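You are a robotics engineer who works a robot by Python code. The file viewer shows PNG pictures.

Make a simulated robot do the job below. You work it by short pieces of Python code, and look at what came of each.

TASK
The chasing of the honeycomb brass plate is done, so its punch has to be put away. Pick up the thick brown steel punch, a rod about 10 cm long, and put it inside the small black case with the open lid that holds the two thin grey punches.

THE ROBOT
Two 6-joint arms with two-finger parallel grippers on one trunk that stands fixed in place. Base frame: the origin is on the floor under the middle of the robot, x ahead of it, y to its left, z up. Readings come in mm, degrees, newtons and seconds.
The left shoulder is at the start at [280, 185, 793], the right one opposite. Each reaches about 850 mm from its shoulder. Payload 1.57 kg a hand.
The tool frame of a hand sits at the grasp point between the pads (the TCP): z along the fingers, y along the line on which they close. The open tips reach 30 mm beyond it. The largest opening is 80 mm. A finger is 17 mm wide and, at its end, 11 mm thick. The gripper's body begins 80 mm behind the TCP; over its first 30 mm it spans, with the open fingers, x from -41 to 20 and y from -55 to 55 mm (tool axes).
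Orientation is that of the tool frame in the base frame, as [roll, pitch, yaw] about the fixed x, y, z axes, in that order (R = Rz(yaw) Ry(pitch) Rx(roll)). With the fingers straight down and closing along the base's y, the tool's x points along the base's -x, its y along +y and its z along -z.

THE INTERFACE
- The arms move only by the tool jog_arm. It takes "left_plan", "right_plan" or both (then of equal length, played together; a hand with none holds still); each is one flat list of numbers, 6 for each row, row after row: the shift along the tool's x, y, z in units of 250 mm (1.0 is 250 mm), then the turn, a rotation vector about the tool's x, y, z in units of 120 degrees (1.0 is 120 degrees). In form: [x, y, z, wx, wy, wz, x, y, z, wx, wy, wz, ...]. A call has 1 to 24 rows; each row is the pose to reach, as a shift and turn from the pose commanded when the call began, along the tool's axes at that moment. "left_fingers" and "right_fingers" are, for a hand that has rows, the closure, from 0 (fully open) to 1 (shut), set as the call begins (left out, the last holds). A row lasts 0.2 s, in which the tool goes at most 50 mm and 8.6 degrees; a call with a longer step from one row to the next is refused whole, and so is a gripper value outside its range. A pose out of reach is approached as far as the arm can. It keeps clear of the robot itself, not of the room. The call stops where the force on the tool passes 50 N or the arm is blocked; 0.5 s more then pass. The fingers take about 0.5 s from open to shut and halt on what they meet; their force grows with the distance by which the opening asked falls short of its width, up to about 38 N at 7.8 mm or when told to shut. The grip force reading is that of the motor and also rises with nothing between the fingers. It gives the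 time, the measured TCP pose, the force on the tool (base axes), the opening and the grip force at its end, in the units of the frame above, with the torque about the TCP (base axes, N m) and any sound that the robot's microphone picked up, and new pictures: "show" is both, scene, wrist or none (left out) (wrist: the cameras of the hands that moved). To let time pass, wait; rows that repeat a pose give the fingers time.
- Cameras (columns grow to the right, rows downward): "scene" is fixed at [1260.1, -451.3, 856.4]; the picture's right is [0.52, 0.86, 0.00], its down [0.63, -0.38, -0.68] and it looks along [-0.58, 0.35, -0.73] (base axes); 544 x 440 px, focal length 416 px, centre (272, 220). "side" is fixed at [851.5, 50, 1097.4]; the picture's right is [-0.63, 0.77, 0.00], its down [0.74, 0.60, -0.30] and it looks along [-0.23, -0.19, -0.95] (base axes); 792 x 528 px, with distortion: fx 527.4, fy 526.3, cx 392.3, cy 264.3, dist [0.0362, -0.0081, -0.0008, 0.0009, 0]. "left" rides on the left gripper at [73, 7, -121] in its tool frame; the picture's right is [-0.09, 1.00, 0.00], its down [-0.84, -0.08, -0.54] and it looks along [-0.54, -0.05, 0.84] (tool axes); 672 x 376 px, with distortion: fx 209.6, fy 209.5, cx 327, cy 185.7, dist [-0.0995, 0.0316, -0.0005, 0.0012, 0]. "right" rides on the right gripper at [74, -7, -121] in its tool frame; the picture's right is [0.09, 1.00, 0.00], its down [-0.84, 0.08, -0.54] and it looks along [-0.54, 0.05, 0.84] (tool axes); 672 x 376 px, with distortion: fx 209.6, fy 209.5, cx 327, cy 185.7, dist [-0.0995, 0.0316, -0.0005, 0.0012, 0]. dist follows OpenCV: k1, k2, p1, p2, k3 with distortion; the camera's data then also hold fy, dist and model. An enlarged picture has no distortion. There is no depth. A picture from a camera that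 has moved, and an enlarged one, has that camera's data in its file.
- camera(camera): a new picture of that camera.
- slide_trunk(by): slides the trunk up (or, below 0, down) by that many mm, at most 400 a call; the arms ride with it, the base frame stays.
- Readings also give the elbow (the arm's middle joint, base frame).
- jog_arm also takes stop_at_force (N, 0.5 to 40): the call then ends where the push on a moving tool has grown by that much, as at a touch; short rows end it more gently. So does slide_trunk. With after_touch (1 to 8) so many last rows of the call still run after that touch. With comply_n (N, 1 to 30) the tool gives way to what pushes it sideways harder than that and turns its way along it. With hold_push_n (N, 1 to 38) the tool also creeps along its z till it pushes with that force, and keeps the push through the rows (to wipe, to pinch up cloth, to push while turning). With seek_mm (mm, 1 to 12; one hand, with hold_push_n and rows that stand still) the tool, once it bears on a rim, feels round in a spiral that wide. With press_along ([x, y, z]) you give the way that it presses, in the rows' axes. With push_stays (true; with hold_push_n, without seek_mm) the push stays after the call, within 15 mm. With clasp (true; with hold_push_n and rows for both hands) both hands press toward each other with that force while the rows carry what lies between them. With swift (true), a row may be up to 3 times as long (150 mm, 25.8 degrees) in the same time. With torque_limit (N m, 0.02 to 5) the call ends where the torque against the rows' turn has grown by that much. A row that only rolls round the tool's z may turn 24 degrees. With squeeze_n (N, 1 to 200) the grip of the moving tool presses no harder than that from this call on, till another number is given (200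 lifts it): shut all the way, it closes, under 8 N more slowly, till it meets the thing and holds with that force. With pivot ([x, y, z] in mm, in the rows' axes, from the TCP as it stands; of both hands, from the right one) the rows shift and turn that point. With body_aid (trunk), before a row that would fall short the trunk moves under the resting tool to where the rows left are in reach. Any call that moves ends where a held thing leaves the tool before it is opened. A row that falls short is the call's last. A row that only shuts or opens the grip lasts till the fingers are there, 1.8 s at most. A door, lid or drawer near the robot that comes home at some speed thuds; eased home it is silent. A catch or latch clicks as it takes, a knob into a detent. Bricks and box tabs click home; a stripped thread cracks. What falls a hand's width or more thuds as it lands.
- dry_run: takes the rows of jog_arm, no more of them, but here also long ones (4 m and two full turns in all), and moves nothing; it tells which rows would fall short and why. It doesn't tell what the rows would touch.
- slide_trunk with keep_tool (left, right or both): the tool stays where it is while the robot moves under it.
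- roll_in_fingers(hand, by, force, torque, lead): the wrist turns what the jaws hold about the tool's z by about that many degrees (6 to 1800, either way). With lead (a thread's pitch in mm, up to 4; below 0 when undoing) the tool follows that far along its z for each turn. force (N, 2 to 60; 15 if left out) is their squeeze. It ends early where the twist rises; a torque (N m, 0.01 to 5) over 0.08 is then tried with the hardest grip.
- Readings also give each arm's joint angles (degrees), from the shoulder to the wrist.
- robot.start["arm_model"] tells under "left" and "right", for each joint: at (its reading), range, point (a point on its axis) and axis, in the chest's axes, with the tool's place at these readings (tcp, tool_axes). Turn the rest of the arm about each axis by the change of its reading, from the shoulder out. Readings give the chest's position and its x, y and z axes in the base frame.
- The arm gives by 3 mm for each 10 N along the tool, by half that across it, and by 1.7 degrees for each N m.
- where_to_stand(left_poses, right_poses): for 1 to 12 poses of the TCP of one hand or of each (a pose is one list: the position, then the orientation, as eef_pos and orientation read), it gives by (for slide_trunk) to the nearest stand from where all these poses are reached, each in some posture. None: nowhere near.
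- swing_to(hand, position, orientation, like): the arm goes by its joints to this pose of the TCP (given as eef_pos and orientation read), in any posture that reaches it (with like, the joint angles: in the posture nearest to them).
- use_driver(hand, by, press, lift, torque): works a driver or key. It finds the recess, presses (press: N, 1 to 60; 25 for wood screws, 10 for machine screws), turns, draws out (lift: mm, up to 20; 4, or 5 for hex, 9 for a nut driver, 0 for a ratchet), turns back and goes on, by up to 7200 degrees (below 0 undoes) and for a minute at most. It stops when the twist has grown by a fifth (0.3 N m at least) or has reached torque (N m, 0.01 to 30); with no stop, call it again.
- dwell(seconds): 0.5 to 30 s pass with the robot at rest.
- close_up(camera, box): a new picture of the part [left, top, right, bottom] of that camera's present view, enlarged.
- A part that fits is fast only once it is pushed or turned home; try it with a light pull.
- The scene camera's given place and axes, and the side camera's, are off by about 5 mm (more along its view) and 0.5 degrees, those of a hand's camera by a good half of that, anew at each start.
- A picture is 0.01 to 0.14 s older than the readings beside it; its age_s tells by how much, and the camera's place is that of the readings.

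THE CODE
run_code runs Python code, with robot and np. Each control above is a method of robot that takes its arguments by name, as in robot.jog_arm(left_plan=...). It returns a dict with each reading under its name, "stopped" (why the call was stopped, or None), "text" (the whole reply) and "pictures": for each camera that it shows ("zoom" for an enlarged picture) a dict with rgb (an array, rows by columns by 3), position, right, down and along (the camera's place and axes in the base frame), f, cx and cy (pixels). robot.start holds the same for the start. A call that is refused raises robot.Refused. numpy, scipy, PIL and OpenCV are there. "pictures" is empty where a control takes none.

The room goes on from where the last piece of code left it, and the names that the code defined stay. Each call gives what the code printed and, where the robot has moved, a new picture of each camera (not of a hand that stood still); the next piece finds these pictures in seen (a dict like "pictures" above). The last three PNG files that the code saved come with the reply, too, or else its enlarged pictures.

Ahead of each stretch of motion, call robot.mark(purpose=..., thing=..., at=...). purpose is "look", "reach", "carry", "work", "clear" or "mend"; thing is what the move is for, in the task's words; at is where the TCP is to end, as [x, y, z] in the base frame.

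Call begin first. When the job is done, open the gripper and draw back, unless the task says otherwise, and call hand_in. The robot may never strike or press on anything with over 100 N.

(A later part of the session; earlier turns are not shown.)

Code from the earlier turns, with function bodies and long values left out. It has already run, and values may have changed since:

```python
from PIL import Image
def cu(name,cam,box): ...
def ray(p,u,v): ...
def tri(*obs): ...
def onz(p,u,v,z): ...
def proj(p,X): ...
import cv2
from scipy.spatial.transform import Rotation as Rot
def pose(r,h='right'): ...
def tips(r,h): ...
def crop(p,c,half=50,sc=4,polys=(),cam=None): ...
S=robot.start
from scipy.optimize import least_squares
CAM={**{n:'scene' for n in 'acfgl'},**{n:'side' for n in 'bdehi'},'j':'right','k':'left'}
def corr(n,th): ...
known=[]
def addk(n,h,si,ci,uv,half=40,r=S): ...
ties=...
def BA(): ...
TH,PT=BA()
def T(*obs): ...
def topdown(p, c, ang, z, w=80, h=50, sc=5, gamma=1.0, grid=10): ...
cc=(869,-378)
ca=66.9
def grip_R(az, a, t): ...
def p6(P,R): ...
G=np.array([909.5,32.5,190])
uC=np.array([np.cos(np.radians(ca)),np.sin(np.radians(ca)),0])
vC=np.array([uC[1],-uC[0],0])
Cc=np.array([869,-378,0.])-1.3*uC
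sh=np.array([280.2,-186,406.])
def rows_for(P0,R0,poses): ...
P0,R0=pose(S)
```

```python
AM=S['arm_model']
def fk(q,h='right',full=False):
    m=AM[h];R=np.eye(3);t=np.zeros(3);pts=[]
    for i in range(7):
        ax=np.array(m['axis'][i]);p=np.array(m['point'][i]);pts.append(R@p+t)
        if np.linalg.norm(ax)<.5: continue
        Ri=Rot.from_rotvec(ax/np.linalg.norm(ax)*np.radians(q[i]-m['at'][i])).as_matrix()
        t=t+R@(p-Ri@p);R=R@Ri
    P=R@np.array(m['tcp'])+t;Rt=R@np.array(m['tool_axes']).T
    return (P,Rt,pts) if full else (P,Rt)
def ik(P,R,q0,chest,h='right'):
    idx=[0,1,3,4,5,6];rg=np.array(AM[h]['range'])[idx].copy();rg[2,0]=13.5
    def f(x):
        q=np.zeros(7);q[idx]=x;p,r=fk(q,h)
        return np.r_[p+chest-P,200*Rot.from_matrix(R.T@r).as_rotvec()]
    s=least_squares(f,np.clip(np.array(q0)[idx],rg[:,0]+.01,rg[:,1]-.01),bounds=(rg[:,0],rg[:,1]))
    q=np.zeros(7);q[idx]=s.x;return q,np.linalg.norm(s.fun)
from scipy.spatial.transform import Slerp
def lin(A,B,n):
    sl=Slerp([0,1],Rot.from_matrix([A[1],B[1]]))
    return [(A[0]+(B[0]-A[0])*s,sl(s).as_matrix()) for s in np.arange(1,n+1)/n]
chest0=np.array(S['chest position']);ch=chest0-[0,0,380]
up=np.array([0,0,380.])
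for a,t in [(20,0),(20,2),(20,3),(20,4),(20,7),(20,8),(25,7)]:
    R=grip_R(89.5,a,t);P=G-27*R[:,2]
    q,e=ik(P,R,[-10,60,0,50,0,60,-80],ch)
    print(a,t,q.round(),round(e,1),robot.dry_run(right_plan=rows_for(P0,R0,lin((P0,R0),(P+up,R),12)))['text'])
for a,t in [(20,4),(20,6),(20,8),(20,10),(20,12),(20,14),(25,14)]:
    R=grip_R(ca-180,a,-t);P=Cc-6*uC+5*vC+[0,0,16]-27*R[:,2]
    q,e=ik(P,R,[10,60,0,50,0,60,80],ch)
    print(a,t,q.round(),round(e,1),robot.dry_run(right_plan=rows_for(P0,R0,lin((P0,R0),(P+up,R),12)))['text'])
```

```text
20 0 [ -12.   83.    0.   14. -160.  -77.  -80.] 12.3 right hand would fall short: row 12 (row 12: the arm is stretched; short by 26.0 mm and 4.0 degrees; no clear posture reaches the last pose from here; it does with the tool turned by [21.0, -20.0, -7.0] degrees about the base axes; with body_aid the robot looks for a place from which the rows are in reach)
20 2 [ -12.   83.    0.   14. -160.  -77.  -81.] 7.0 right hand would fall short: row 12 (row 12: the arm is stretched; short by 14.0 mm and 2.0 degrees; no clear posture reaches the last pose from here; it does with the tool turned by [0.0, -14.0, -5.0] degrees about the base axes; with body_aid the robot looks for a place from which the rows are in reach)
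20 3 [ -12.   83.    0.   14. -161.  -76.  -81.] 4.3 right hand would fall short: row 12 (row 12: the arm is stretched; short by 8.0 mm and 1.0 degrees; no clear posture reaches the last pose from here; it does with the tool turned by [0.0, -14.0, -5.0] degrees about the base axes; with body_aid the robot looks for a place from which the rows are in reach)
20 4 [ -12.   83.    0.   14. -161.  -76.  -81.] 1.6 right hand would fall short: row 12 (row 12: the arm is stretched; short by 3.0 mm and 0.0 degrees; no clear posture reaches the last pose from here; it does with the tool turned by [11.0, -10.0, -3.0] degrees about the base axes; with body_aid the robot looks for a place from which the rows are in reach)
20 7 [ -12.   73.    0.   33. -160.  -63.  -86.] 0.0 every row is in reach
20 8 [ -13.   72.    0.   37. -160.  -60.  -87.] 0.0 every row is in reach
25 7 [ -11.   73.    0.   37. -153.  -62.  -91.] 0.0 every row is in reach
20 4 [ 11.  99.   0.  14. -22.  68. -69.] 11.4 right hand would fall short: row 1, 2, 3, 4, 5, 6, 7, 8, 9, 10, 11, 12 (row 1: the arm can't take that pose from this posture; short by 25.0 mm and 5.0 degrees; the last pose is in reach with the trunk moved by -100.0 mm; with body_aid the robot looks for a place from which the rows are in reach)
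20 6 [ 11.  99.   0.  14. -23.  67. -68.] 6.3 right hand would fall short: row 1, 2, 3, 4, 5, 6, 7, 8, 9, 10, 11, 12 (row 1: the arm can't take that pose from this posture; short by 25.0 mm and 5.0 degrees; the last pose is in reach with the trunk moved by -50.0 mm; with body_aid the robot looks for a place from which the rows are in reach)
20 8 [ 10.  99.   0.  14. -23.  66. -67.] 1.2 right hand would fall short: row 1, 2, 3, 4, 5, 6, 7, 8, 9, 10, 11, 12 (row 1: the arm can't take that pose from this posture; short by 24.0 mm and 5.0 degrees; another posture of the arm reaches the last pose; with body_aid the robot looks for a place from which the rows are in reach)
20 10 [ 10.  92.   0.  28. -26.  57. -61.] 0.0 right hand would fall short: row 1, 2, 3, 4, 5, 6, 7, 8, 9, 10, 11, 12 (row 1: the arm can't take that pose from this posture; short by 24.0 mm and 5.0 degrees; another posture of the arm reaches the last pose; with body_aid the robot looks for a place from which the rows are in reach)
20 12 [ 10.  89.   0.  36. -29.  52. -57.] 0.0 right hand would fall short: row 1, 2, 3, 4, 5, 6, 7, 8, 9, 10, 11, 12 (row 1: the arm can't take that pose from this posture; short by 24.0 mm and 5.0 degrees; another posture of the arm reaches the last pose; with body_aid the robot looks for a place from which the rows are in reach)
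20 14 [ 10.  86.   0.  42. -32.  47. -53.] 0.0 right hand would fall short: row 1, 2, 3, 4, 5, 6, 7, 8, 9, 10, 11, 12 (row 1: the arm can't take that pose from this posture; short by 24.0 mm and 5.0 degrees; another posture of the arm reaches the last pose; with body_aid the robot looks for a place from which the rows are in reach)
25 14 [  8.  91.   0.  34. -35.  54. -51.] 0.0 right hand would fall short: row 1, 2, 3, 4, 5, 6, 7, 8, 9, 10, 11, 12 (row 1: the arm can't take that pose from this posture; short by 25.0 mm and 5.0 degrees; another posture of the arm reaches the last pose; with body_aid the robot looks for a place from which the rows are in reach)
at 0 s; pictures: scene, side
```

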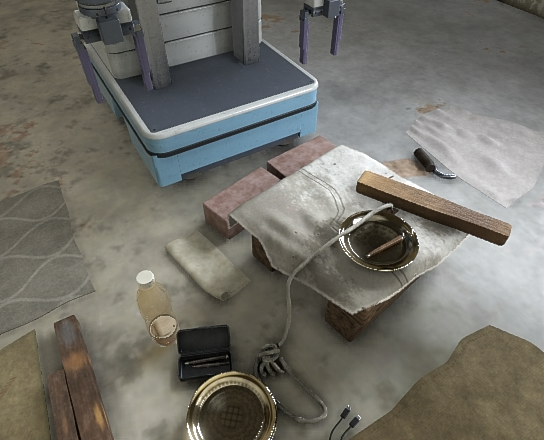

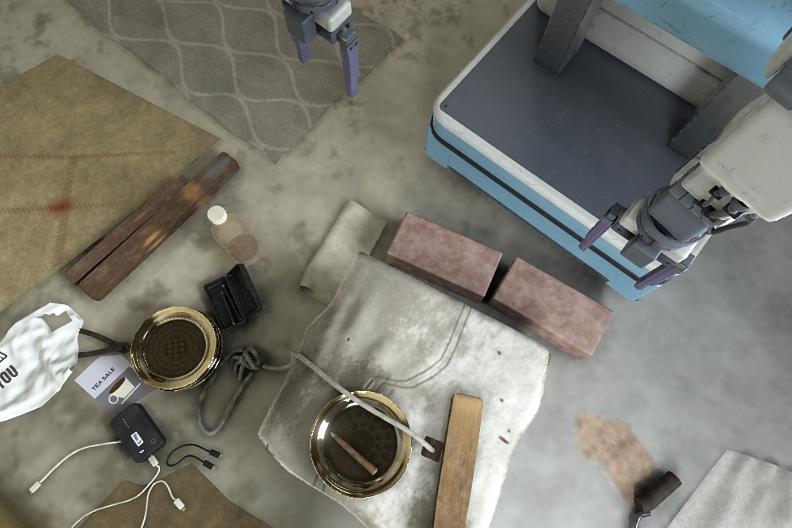

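```python
def fitcircle(obs,x0):
    def res(x):
        n=np.array([x[4],x[5],1.]);n/=np.linalg.norm(n);out=[]
        for nm,pts in obs.items():
            c=corr(nm,TH)
            for u,v in pts:
                o,d=ray(c,u,v);X=o+d*((x[:3]-o)@n)/(d@n);out.append(np.linalg.norm(X-x[:3])-x[3])
        return out
    s=least_squares(res,x0);print(s.x.round(3),np.round(s.fun,1));return s.x
fitcircle({'a':[(47,222),(75,150),(130,103),(200,86),(300,93),(380,128),(440,178),(485,280),(465,345),(400,398),(310,416),(200,398),(120,352),(70,295)],
'b':[(152,262),(170,175),(225,92),(362,41),(450,60),(525,130),(566,255),(545,350),(470,442),(360,477),(260,450),(185,375)]},[889,26,205,85,0,0])
print('stack',[onz(corr('e',TH),u,v,55) for u,v in [(216,385),(318,290),(409,380),(310,478)]],[onz(corr('f',TH),u,v,55) for u,v in [(184,395),(293,282),(392,390)]])
print('bottle',[onz(corr('e',TH),u,v,150) for u,v in [(396,115),(473,100)]],[onz(corr('f',TH),u,v,150) for u,v in [(67,118),(142,110)]])
PL,RL=pose(S,'left')
for tgt in [(550,160,412.7),(570,170,412.7)]:
    print(robot.dry_run(left_plan=rows_for(PL,RL,lin((PL,RL),(np.array(tgt),RL),3)+lin((np.array(tgt),RL),(np.array(tgt)+up,RL),12)))['text'])
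    q=S['left_joint angles']
    for dz in (0,100,150,200,300,380):
        q,e=ik(np.array(tgt),RL,q,chest0-[0,0,dz],'left');print(dz,q.round(),round(e,1))
print(robot.dry_run(right_plan=rows_for(P0,R0,lin((P0,R0),(P0+up,R0),12)))['text'])
```

```text
[ 8.89269e+02  2.63910e+01  1.96878e+02  8.21140e+01  1.70000e-02
 -0.00000e+00] [ 0.4 -1.2  0.5 -0.1  0.6 -0.3 -0.5  0.4 -0.  -0.1 -0.4  0.2  0.  -0.
  0.3 -0.1  0.9 -0.2  0.4 -1.   0.2  0.1  0.6  0.3 -0.4 -0.7]
stack [array([1050.1, -437.1,   55. ]), array([ 935.9, -431.2,   55. ]), array([ 940.9, -312.3,   55. ]), array([1052.4, -317.2,   55. ])] [array([ 966.4, -455.3,   55. ]), array([ 929.5, -340.8,   55. ]), array([1046.2, -313.7,   55. ])]
bottle [array([ 782. , -447.5,  150. ]), array([ 730.7, -407.3,  150. ])] [array([ 745.4, -453.5,  150. ]), array([ 770.2, -396.2,  150. ])]
every row is in reach
0 [ -5.  60.   0. 133.   0. -13.   5.] 0.0
100 [ -5.  39.   0. 141.  -8.   1.  13.] 0.0
150 [ -5.  28.   0. 142.  -1.  10.   6.] 0.0
200 [ -5.  18.   0. 141.  -0.  21.   5.] 0.0
300 [ -5.   1.   0. 135.  -0.  44.   5.] 0.0
380 [ -5.  -6.   0. 125.  -0.  62.   5.] 0.0
every row is in reach
0 [ -3.  59.   0. 130.   1.  -9.   2.] 0.0
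100 [ -3.  39.   0. 137.  -1.   4.   4.] 0.0
150 [ -3.  29.   0. 138.  -0.  13.   3.] 0.0
200 [ -3.  20.   0. 137.  -0.  23.   3.] 0.0
300 [ -3.   4.   0. 131.  -0.  45.   3.] 0.0
380 [ -3.  -3.   0. 121.  -0.  62.   3.] 0.0
every row is in reach
at 0 s; pictures: scene, side
```

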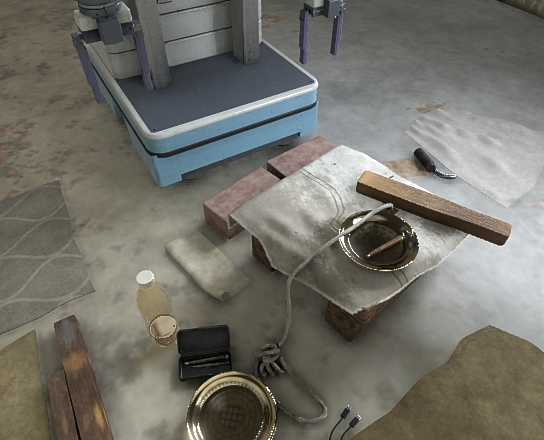

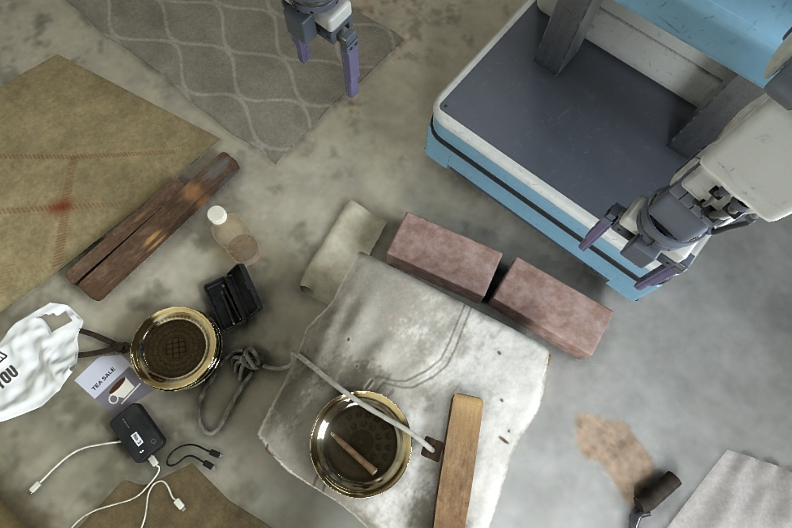

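```python
def ease(n):
    w=np.minimum(np.minimum(np.arange(n)+.7,n-np.arange(n)-.3),2.5);return np.cumsum(w)/w.sum()
def elin(A,B,n):
    sl=Slerp([0,1],Rot.from_matrix([A[1],B[1]]))
    return [(A[0]+(B[0]-A[0])*s,sl(min(s,1)).as_matrix()) for s in ease(n)]
Rg=grip_R(89.5,20,7);G=np.array([909.5,32.5,191])
Pm=np.array([700,-170,400.]);Rm=grip_R(120,0,0)
n=10
rp=rows_for(P0,R0,elin((P0,R0),(Pm,Rm),n));lp=rows_for(PL,RL,elin((PL,RL),(np.array([565,175,412.7]),RL),n))
d=robot.dry_run(left_plan=lp,right_plan=rp);print(d['text'])
assert 'every row' in d['text']
robot.mark(purpose='reach',thing='thick brown steel punch',at=[float(x) for x in (G-27*Rg[:,2]).round()])
r=robot.jog_arm(left_plan=lp,right_plan=rp,right_fingers=0.75);print(r['text'])
if r['stopped'] is None:
    r=robot.slide_trunk(by=-382,keep_tool='both');print(r['text'])
```

```text
every row is in reach
t: 2.8
left_eef_pos: [566.3, 175.4, 411.4]
left_orientation: [179.9, -0.1, 179.9]
left_contact_force: [0.5, 0.5, 1.1]
left_torque: [0.01, 0.01, 0.02]
left_finger_gap: 79.8
left_grip_force: 0.1
left_joint angles: [-1.8, 59.4, 0.0, 130.3, 0.3, -9.6, 1.5]
left_elbow: [581.9, 174.7, 929.8]
right_eef_pos: [701.8, -170.1, 400.2]
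right_orientation: [-179.8, -0.1, 120.1]
right_contact_force: [0.8, 0.3, 1.5]
right_torque: [-0.01, -0.02, 0.03]
right_finger_gap: 20.2
right_grip_force: 0.1
right_joint angles: [-2.1, 65.4, 0.0, 99.6, 0.0, 15.2, 62.1]
right_elbow: [591.3, -174.5, 901.5]
left joints allow a turn about the tool's z of: [170.0, -170.0]
right joints allow a turn about the tool's z of: [110.0, -230.0]
trunk travel left (down, up): [-388.0, 602.0]
chest position: [280.2, -0.8, 794.2]
chest axes: [[1.0, 0.0001, -0.0001], [-0.0001, 1.0, 0.0], [0.0001, 0.0, 1.0]]
t: 9.0
left_eef_pos: [566.7, 175.4, 411.9]
left_orientation: [179.9, -0.1, 179.9]
left_contact_force: [0.2, 0.1, 0.4]
left_torque: [-0.03, -0.02, 0.01]
left_finger_gap: 79.8
left_grip_force: 0.1
left_joint angles: [-1.8, -3.8, 0.0, 121.8, -0.1, 62.1, 1.8]
left_elbow: [290.0, 184.9, 744.5]
right_eef_pos: [701.5, -170.2, 400.1]
right_orientation: [-180.0, 0.0, 120.1]
right_contact_force: [-0.4, -0.1, 0.5]
right_torque: [-0.01, -0.03, -0.02]
right_finger_gap: 20.2
right_grip_force: 0.0
right_joint angles: [-2.0, 19.2, 0.0, 94.7, 0.0, 66.1, 62.1]
right_elbow: [425.8, -179.4, 712.2]
trunk travel left (down, up): [-6.0, 984.0]
chest position: [279.7, -0.4, 412.4]
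chest axes: [[1.0, 0.0, -0.0001], [0.0, 1.0, 0.0], [0.0001, 0.0, 1.0]]
at 9 s; pictures: scene, right, left, side
```

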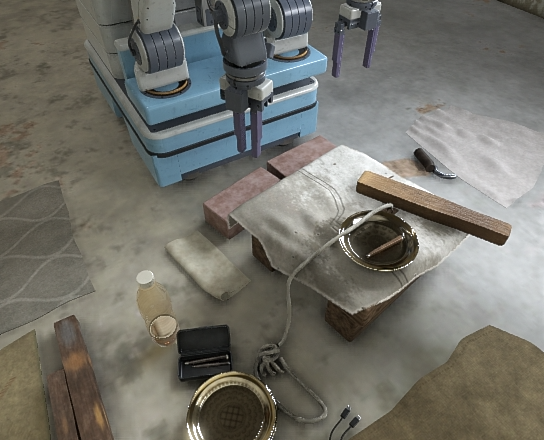

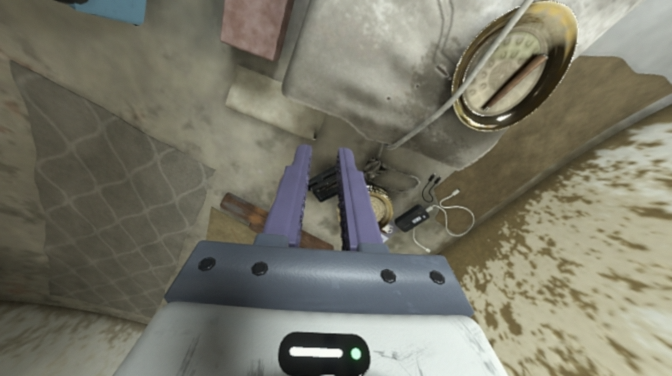

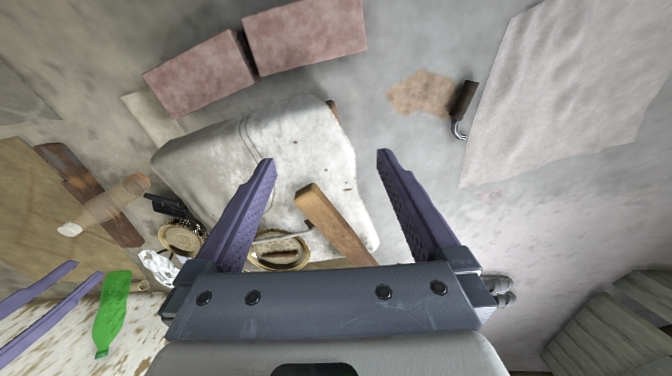

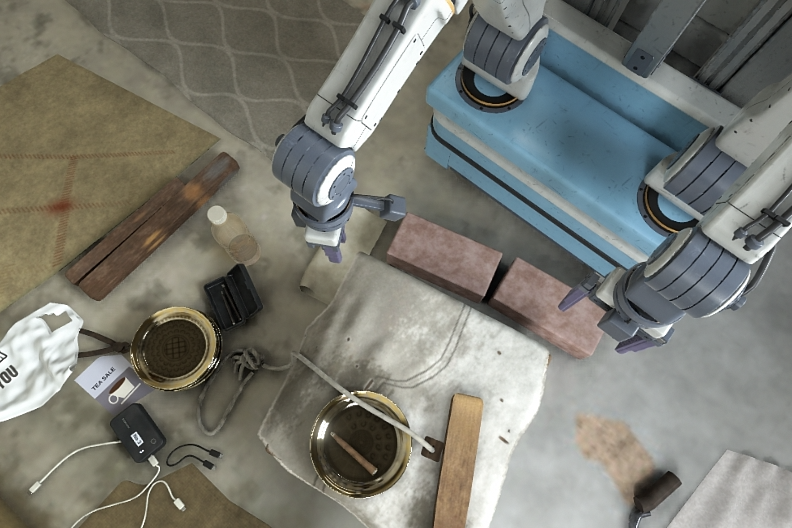

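```python
ch=np.array(r['chest position'])
A=pose(r)
Pg=G-28.5*Rg[:,2]
Ppre=Pg-35*Rg[:,2]
def bez(pts,s):
    pts=[np.array(p,float) for p in pts]
    while len(pts)>1: pts=[a*(1-s)+b*s for a,b in zip(pts[:-1],pts[1:])]
    return pts[0]
def check(A,poses,q):
    prev=A
    for P,R in poses:
        q,e=ik(P,R,q,ch)
        print(P.round(),q.round(),round(e,1),'step',np.linalg.norm(P-prev[0]).round(),np.degrees(Rot.from_matrix(prev[1].T@R).magnitude()).round(1));prev=(P,R)
sl=Slerp([0,1],Rot.from_matrix([A[1],Rg]))
poses=[(bez([A[0],Ppre-70*Rg[:,2]+[-35,-20,0],Ppre],s),sl(min(1,s)).as_matrix()) for s in ease(11)]
check(A,poses,r['right_joint angles'])
rp=rows_for(*A,poses);d=robot.dry_run(right_plan=rp);print(d['text'])
assert 'every row' in d['text']
robot.mark(purpose='reach',thing='thick brown steel punch',at=[float(x) for x in Pg.round()])
r=robot.jog_arm(right_plan=rp);print(r['text']);print(p6(Ppre,Rg))
r1=r
cu('m','right',[250,100,420,260]);cu('n','scene',[335,185,435,265]);cu('p','side',[300,400,420,490])
```

```text
[ 711. -162.  395.] [-3. 21.  0. 93.  1. 66. 63.] 0.0 step 14.0 1.1
[ 734. -142.  382.] [-4. 26.  0. 88.  2. 66. 66.] 0.0 step 33.0 2.7
[ 765. -114.  364.] [-6. 32.  0. 81.  5. 65. 70.] 0.0 step 45.0 4.0
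[793. -89. 346.] [-8. 38.  0. 74.  7. 66. 74.] 0.0 step 42.0 4.0
[819. -67. 329.] [-9. 44.  0. 67. 10. 66. 78.] 0.0 step 38.0 4.0
[841. -46. 312.] [-10.  50.   0.  60.  12.  66.  81.] 0.0 step 35.0 4.0
[861. -29. 296.] [-10.  55.   0.  53.  14.  66.  85.] 0.0 step 31.0 4.0
[878. -13. 280.] [-11.  60.   0.  47.  16.  66.  88.] 0.0 step 28.0 4.0
[891.   0. 265.] [-11.  64.   0.  42.  18.  66.  91.] 0.0 step 25.0 4.0
[899.   8. 254.] [-11.  67.   0.  39.  20.  65.  93.] 0.0 step 15.0 2.7
[902.  11. 250.] [-11.  68.   0.  38.  20.  65.  94.] 0.0 step 6.0 1.1
every row is in reach
t: 11.6
left_eef_pos: [566.8, 175.4, 411.5]
left_orientation: [179.9, -0.1, 179.9]
left_contact_force: [0.3, 0.5, 0.4]
left_torque: [-0.01, -0.02, 0.02]
left_finger_gap: 79.8
left_grip_force: 0.1
left_joint angles: [-1.8, -3.8, 0.0, 121.9, -0.1, 62.0, 1.8]
left_elbow: [295.5, 185.0, 743.7]
right_eef_pos: [902.6, 9.9, 250.5]
right_orientation: [172.6, -19.6, 92.0]
right_contact_force: [-0.7, -0.2, 0.3]
right_torque: [-0.01, -0.01, 0.01]
right_finger_gap: 20.2
right_grip_force: 0.1
right_joint angles: [-11.4, 68.0, 0.0, 37.1, 19.7, 65.3, 93.9]
right_elbow: [591.6, -122.3, 502.7]
right joints allow a turn about the tool's z of: [70.0, -260.0]
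trunk travel left (down, up): [-6.0, 984.0]
chest position: [279.7, -0.4, 412.3]
chest axes: [[1.0, 0.0, -0.0001], [0.0, 1.0, 0.0], [0.0001, 0.0, 1.0]]
[902.0387491707155, 10.846007251351736, 250.2257066999119, 172.55564509027815, -19.8446342364882, 92.03979337354815]
m (378, 672, 3) {'position': array([878.7,  39.5, 386.2]), 'right': array([0.9854, 0.0784, 0.1512]), 'down': array([ 0.0408, -0.9707,  0.2367]), 'along': array([ 0.1654, -0.2271, -0.9597]), 'f': 479.0, 'cx': 316.9, 'cy': 202.3, 'age_s': 0.022}
n (440, 544, 3) {'position': array([1260.1, -451.3,  856.4]), 'right': array([0.5184, 0.8552, 0.    ]), 'down': array([ 0.6275, -0.3804, -0.6794]), 'along': array([-0.581 ,  0.3522, -0.7338]), 'f': 2264.1, 'cx': -342.7, 'cy': 192.8, 'age_s': 0.097}
p (524, 792, 3) {'position': array([ 851.5,   50. , 1097.4]), 'right': array([-0.6339,  0.7734,  0.    ]), 'down': array([ 0.7371,  0.6042, -0.3028]), 'along': array([-0.2342, -0.1919, -0.9531]), 'f': 3092.3, 'cx': 584.9, 'cy': -795.7, 'age_s': 0.072}
at 12 s; pictures: scene, right, side, m.png, n.png, p.png
```

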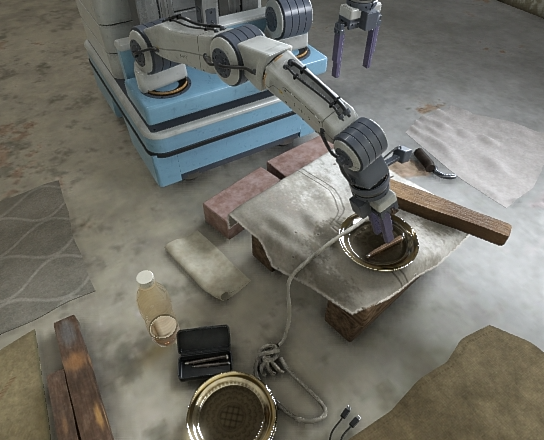

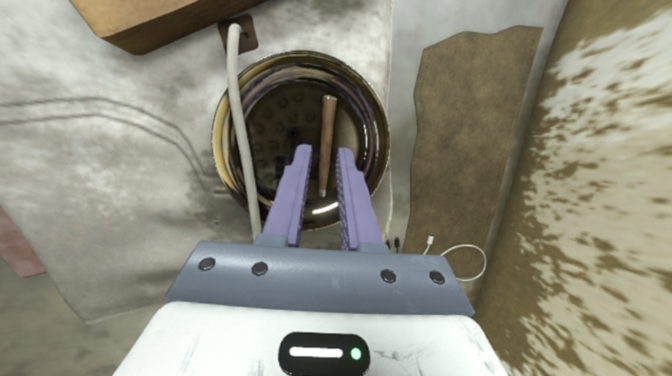

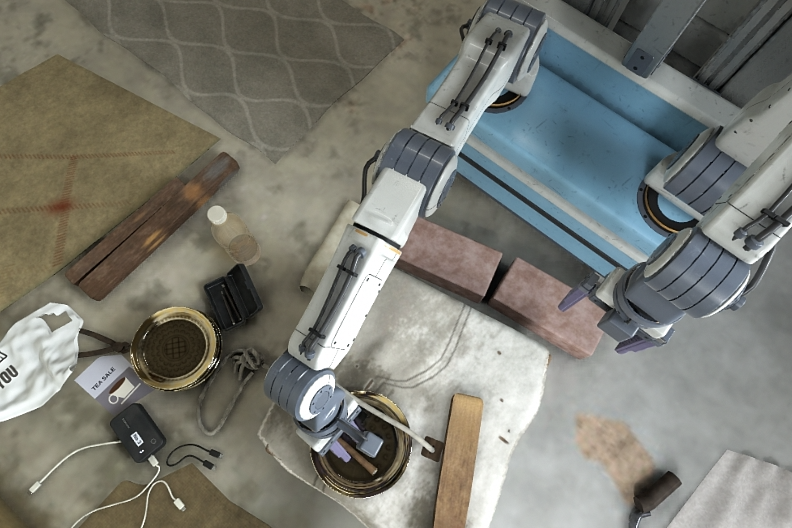

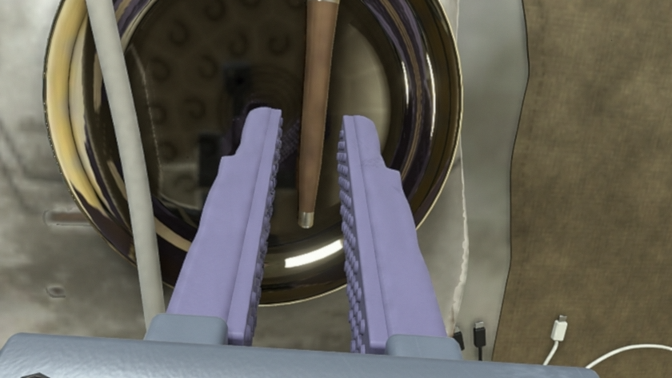

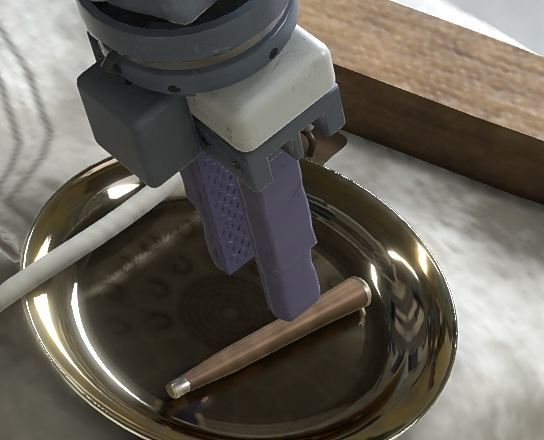

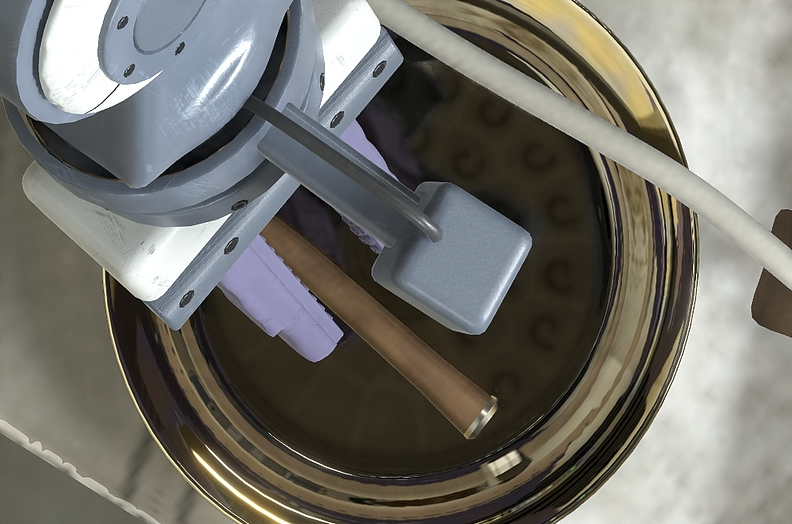

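```python
cu('m','right',[265,85,390,205])
CAM.update(m='right',n='scene',p='side')
axis=[np.array([909,-21.2,190.3]),np.array([909.6,73.8,192.3])]
ims=[]
for n_,half,sc in [('m',190,2),('n',76,5),('p',95,4)]:
    c=corr(n_,TH);tp=tips(r,'right')
    ctr=proj(c,np.mean(tp,(0,1))) if n_!='m' else (336,189)
    im=crop(c,ctr,half,sc,tp+[axis]);print(n_,int(ctr[0]-half),int(ctr[1]-half))
    Image.fromarray(im).save(f'o{n_}.png')
```

```text
m (378, 672, 3) {'position': array([878.7,  39.5, 386.2]), 'right': array([0.9854, 0.0784, 0.1512]), 'down': array([ 0.0408, -0.9707,  0.2367]), 'along': array([ 0.1654, -0.2271, -0.9597]), 'f': 641.0, 'cx': 334.7, 'cy': 317.7, 'age_s': 0.022}
m 146 -1
n 191 209
p 242 188
at 12 s; pictures: om.png, on.png, op.png
```

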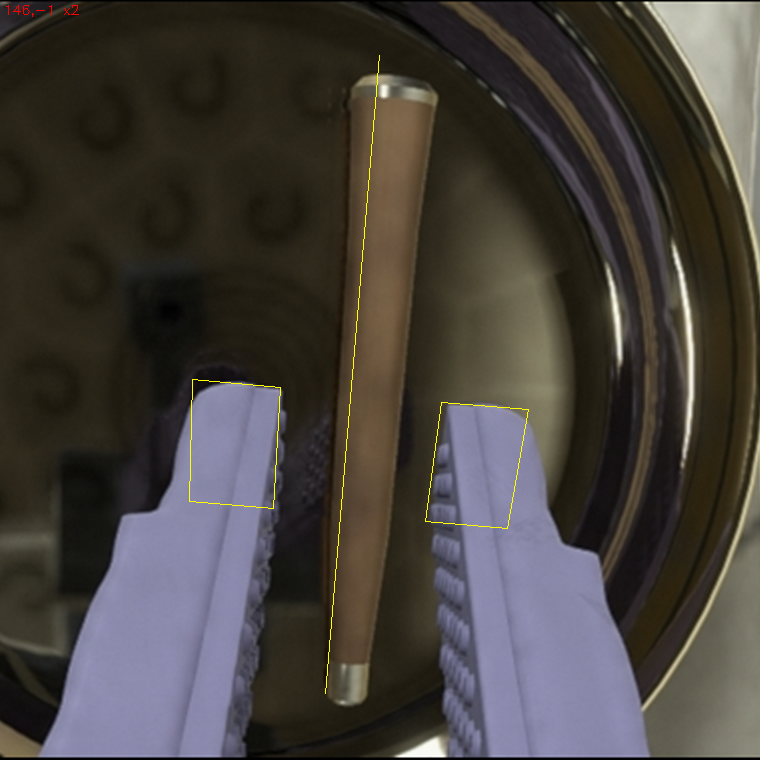

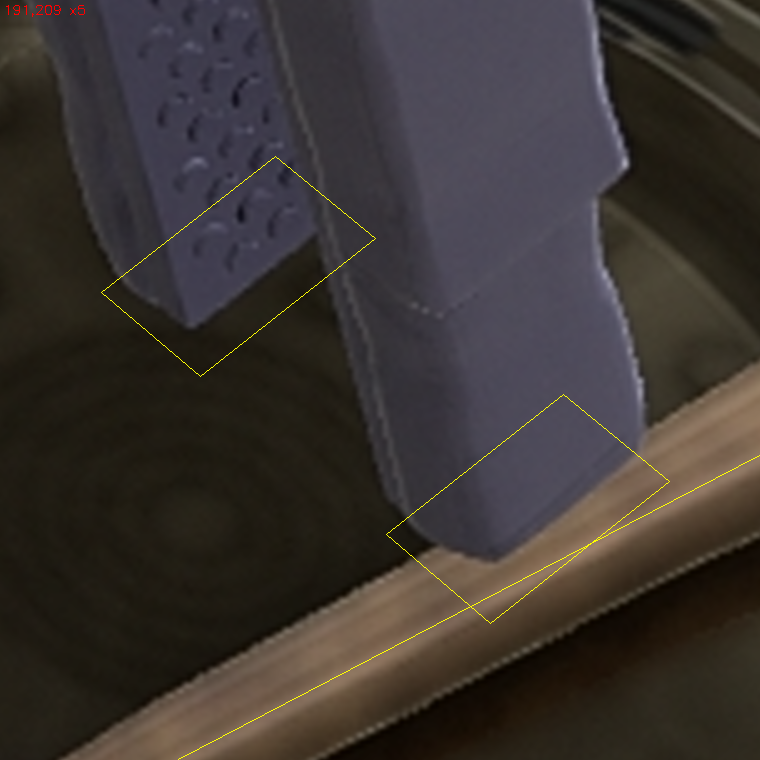

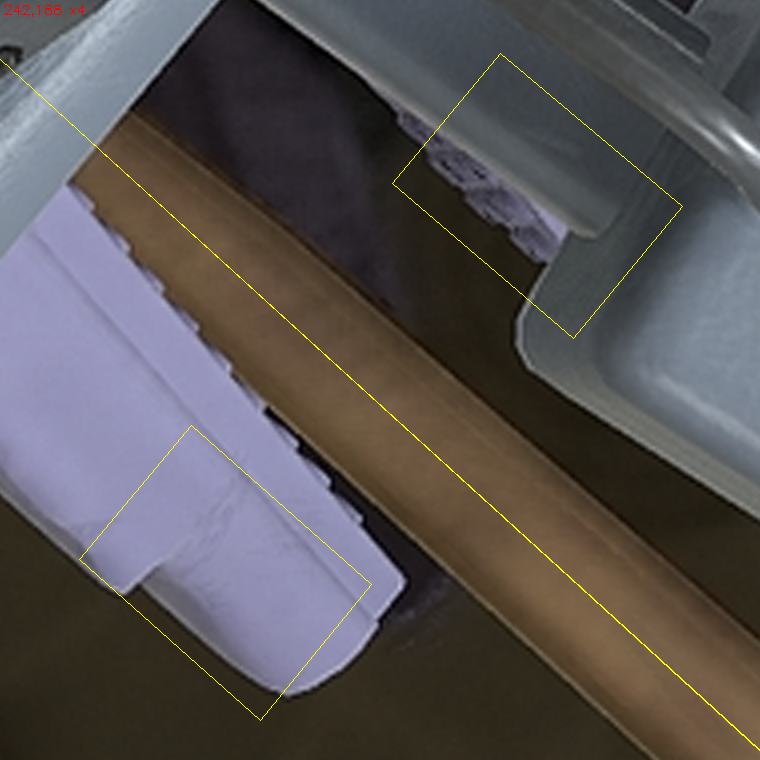

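```python
tp=tips(r1,'right')
for k in range(3):
    known.append(('n',tp[0][0],np.array([192,329])/5+[191,209]))
    known.append(('p',tp[1][1],np.array([407,582])/4+[242,188]))
known.append(('m',tp[0][1],np.array([279,389])/2+[146,-1]));known.append(('m',tp[1][1],np.array([448,404])/2+[146,-1]))
ties['tip'].append(('m',347/2+146,700/2-1));ties['head']=[('a',393,234),('b',416,373),('m',395/2+146,78/2-1)]
TH,PT=BA()
P1,R1=pose(r1)
for k in('tip','head'):print(k,(R1.T@(PT[k]-P1)).round(1))
mid=(PT['tip']+PT['head'])/2
Image.fromarray(np.vstack([topdown(corr(n_,TH),mid,89.5,mid[2],60,15,8,.7,5) for n_ in 'abm'])).save('o2.png');print(mid)
```

```text
[[ 2.52  8.48  0.21  0.62 -0.51 -0.36]
 [-1.61 -2.53 -1.5  -0.05  0.47 -0.19]
 [ 3.02  3.96  1.28 -0.15  0.16 -0.13]
 [ 0.1  -0.22  0.51  0.02  0.03  0.02]] cost 32.53325560350904 max 2.883138499259175
tip [911.7 -22.  188.6] [0.4 0.4 0.9]
head [912.   71.7 192. ] [0.4 0.5 1.1]
t1t [ 842.8 -416.2    5. ] [1.  0.6 2.3]
t1h [ 874.6 -332.2    6.5] [0.9 0.6 2.1]
t2t [ 855.3 -408.3    4. ] [1.  0.6 2.3]
t2h [ 889.5 -336.4    6.3] [0.9 0.6 2.1]
cap [ 758.7 -425.   223.7] [0.8 0.7 1.3]
dishc [890.5  24.7 182.8] [0.5 0.6 1.2]
stackc [ 996.1 -381.5   30.8] [0.9 0.8 2.3]
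cloth [ 726.  -193.8    1.3] [1.4 1.2 2.5]
tip [-51.1   1.8  48.1]
head [38.2  1.7 76.5]
[911.83261934  24.8470352  190.32801817]
at 12 s; pictures: o2.png
```

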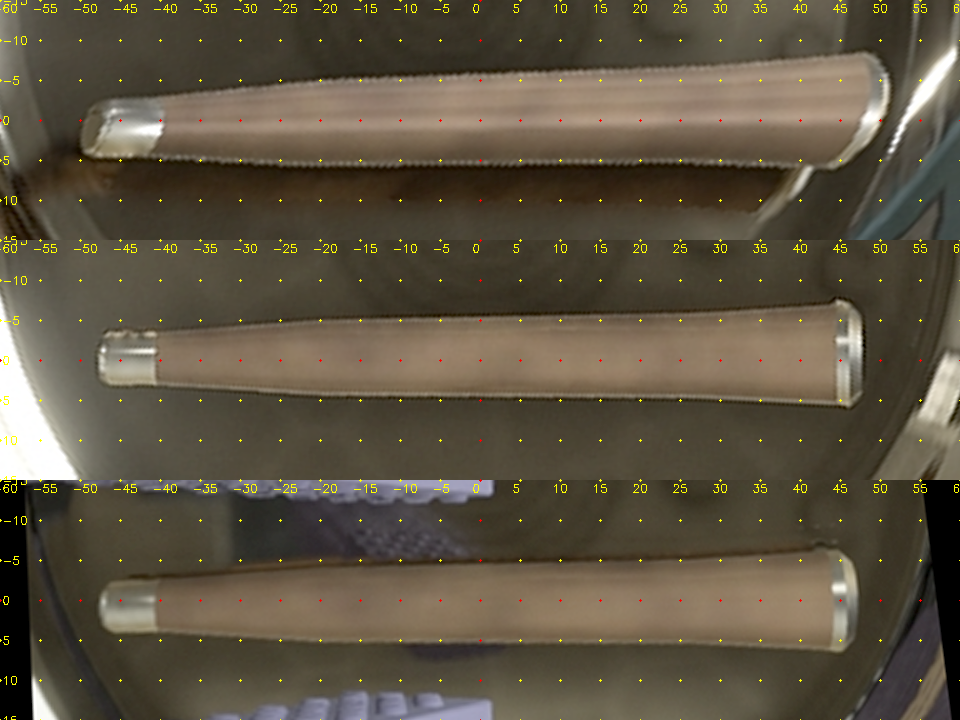

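```python
A=pose(r)
Rg=grip_R(89.7,20,7)
com=np.array([911.8,31,190.4])
# place TCP so that the punch's balance point is at tool (-5,0,zz) and the lowest finger corner at z=183.8
for zz in np.arange(30,22,-.05):
    Pg=com-Rg@np.array([-5,0,zz])
    if (Pg+Rg@np.array([-8.5,-21,30]))[2]<183.8:break
print(zz,Pg)
poses=[(Pg-d*Rg[:,2],Rg) for d in (31,26.5,22,17.5,13,9,6,4,2.8,1.8,.9,0,0)]
poses[0]=((A[0]+poses[1][0])/2,Rg)
check(A,[poses[0],poses[-1]],r['right_joint angles'])
rp=rows_for(*A,poses);d=robot.dry_run(right_plan=rp);print(d['text'])
assert 'every row' in d['text']
robot.mark(purpose='reach',thing='thick brown steel punch',at=[float(x) for x in Pg.round()])
r=robot.jog_arm(right_plan=rp,stop_at_force=3.5);print(r['text']);print(p6(Pg,Rg))
cu('m2','right',[265,85,390,205]);cu('n2','scene',[345,205,435,278])
```

```text
26.899999999999956 [908.48748402  26.51540399 217.18666901]
[904.  14. 246.] [-12.  69.   0.  36.  20.  66.  94.] 0.0 step 6.0 0.3
[908.  27. 217.] [-13.  75.   0.  29.  20.  66.  95.] 0.0 step 32.0 0.0
every row is in reach
t: 15.0
left_eef_pos: [566.8, 175.4, 411.3]
left_orientation: [179.9, -0.1, 179.9]
left_contact_force: [-0.6, 0.9, 0.4]
left_torque: [0.02, 0.01, -0.02]
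left_finger_gap: 79.8
left_grip_force: 0.0
left_joint angles: [-1.8, -3.8, 0.0, 121.9, -0.1, 62.0, 1.8]
left_elbow: [295.5, 185.0, 743.7]
right_eef_pos: [908.5, 27.0, 217.9]
right_orientation: [172.3, -20.1, 92.1]
right_contact_force: [0.1, -0.2, 2.1]
right_torque: [0.03, 0.04, 0.03]
right_finger_gap: 20.2
right_grip_force: 0.1
right_joint angles: [-12.6, 73.4, 0.0, 32.3, 20.1, 64.0, 94.7]
right_elbow: [599.3, -116.3, 473.3]
right joints allow a turn about the tool's z of: [70.0, -260.0]
trunk travel left (down, up): [-8.0, 982.0]
chest position: [279.7, -0.4, 412.3]
chest axes: [[1.0, 0.0, 0.0], [0.0, 1.0, 0.0], [0.0, 0.0, 1.0]]
stopped in row 13 (right hand): the force on the tool changed by as much as was asked; the commanded pose now lies on the row's line, as far along as the tool got
[908.4874840182722, 26.51540398860788, 217.18666900690346, 172.55564509027818, -19.8446342364882, 92.23979337354817]
m2 (378, 672, 3) {'position': array([884.2,  54.2, 355. ]), 'right': array([0.9847, 0.075 , 0.1573]), 'down': array([ 0.0377, -0.9729,  0.2281]), 'along': array([ 0.1702, -0.2187, -0.9608]), 'f': 641.0, 'cx': 334.7, 'cy': 317.7, 'age_s': 0.028}
n2 (440, 544, 3) {'position': array([1260.1, -451.3,  856.4]), 'right': array([0.5184, 0.8552, 0.    ]), 'down': array([ 0.6275, -0.3804, -0.6794]), 'along': array([-0.581 ,  0.3522, -0.7338]), 'f': 2508.5, 'cx': -439.2, 'cy': 90.4, 'age_s': 0.036}
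at 15 s; pictures: scene, right, side, m2.png, n2.png
```

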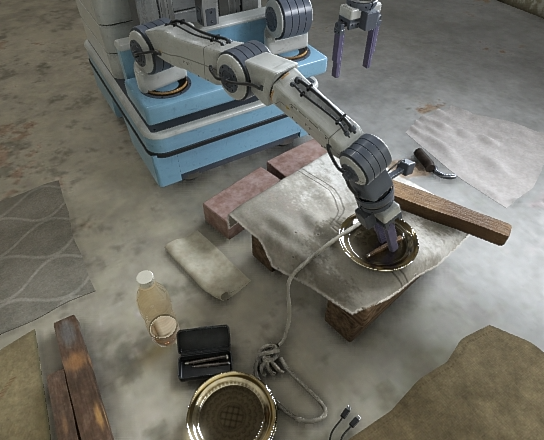

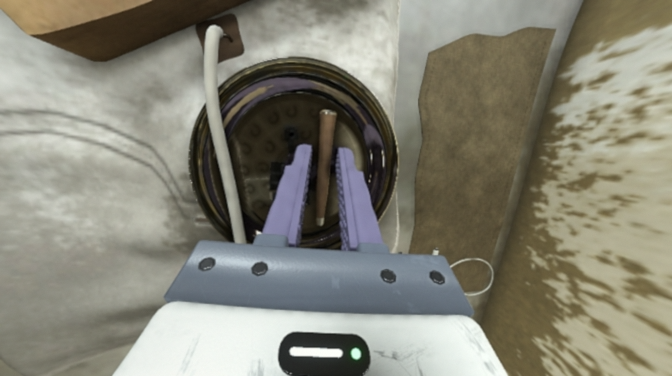

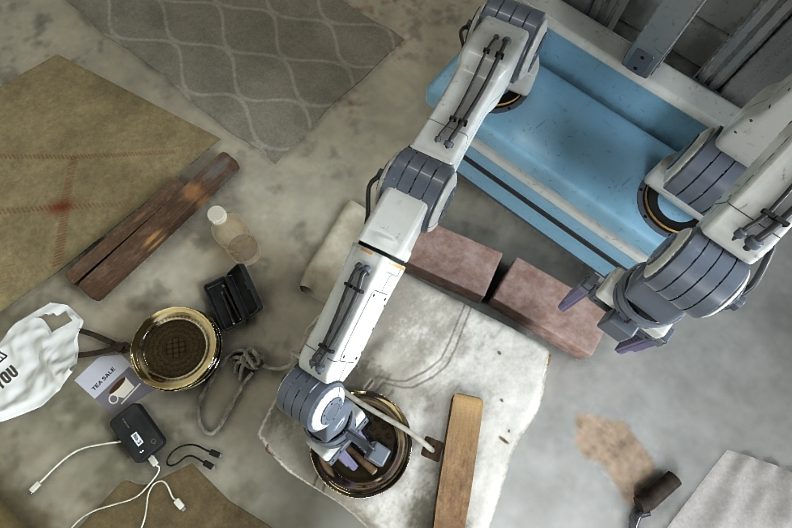

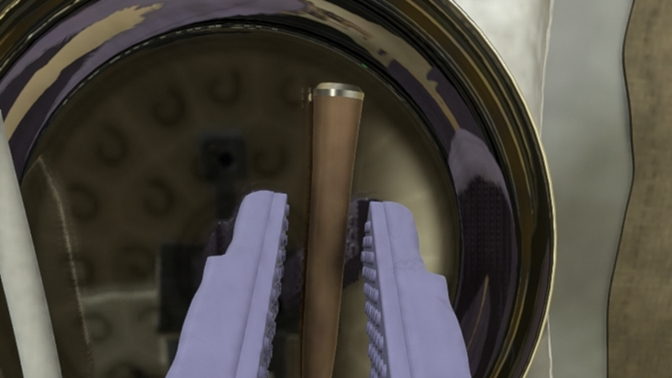

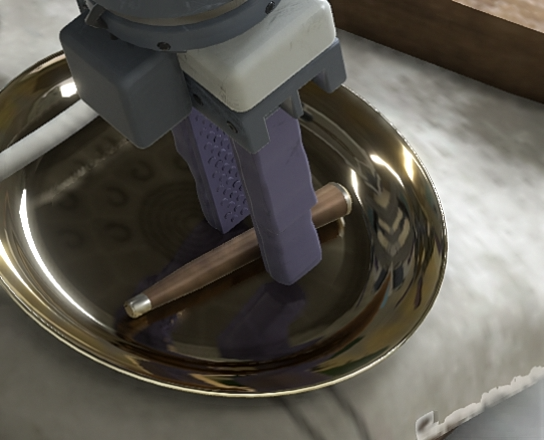

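```python
robot.mark(purpose='reach',thing='thick brown steel punch',at=[float(x) for x in Pg.round()])
r=robot.jog_arm(right_plan=[0]*6,right_fingers=1,squeeze_n=20);print(r['text'])
cu('m3','right',[265,95,390,240]);cu('n3','scene',[345,205,435,278])
```

```text
t: 15.7
left_eef_pos: [566.8, 175.4, 411.4]
left_orientation: [179.9, -0.1, 179.9]
left_contact_force: [-0.3, -1.3, -0.3]
left_mean force: [-0.05, -0.09, 0.0]
left_torque: [-0.05, -0.02, 0.01]
left_finger_gap: 79.8
left_grip_force: 0.1
left_joint angles: [-1.8, -3.8, 0.0, 121.9, -0.1, 62.0, 1.8]
left_elbow: [295.5, 185.0, 743.7]
right_eef_pos: [908.3, 26.9, 217.9]
right_orientation: [172.4, -20.1, 92.0]
right_contact_force: [0.0, 0.1, 0.1]
right_mean force: [0.06, 0.06, 0.95]
right_torque: [-0.04, -0.01, 0.01]
right_finger_gap: 9.8
right_grip_force: 17.9
right_joint angles: [-12.6, 73.4, 0.0, 32.3, 20.1, 64.1, 94.7]
right_elbow: [599.3, -116.3, 473.3]
right joints allow a turn about the tool's z of: [70.0, -260.0]
trunk travel left (down, up): [-8.0, 982.0]
chest position: [279.7, -0.4, 412.3]
chest axes: [[1.0, 0.0, -0.0001], [0.0, 1.0, 0.0], [0.0001, 0.0, 1.0]]
m3 (378, 672, 3) {'position': array([884.1,  54.2, 355. ]), 'right': array([0.9849, 0.0755, 0.1564]), 'down': array([ 0.0383, -0.9729,  0.2281]), 'along': array([ 0.1694, -0.2186, -0.961 ]), 'f': 533.4, 'cx': 334.8, 'cy': 237.0, 'age_s': 0.042}
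n3 (440, 544, 3) {'position': array([1260.1, -451.3,  856.4]), 'right': array([0.5184, 0.8552, 0.    ]), 'down': array([ 0.6275, -0.3804, -0.6794]), 'along': array([-0.581 ,  0.3522, -0.7338]), 'f': 2508.5, 'cx': -439.2, 'cy': 90.4, 'age_s': 0.049}
at 16 s; pictures: scene, right, side, m3.png, n3.png
```

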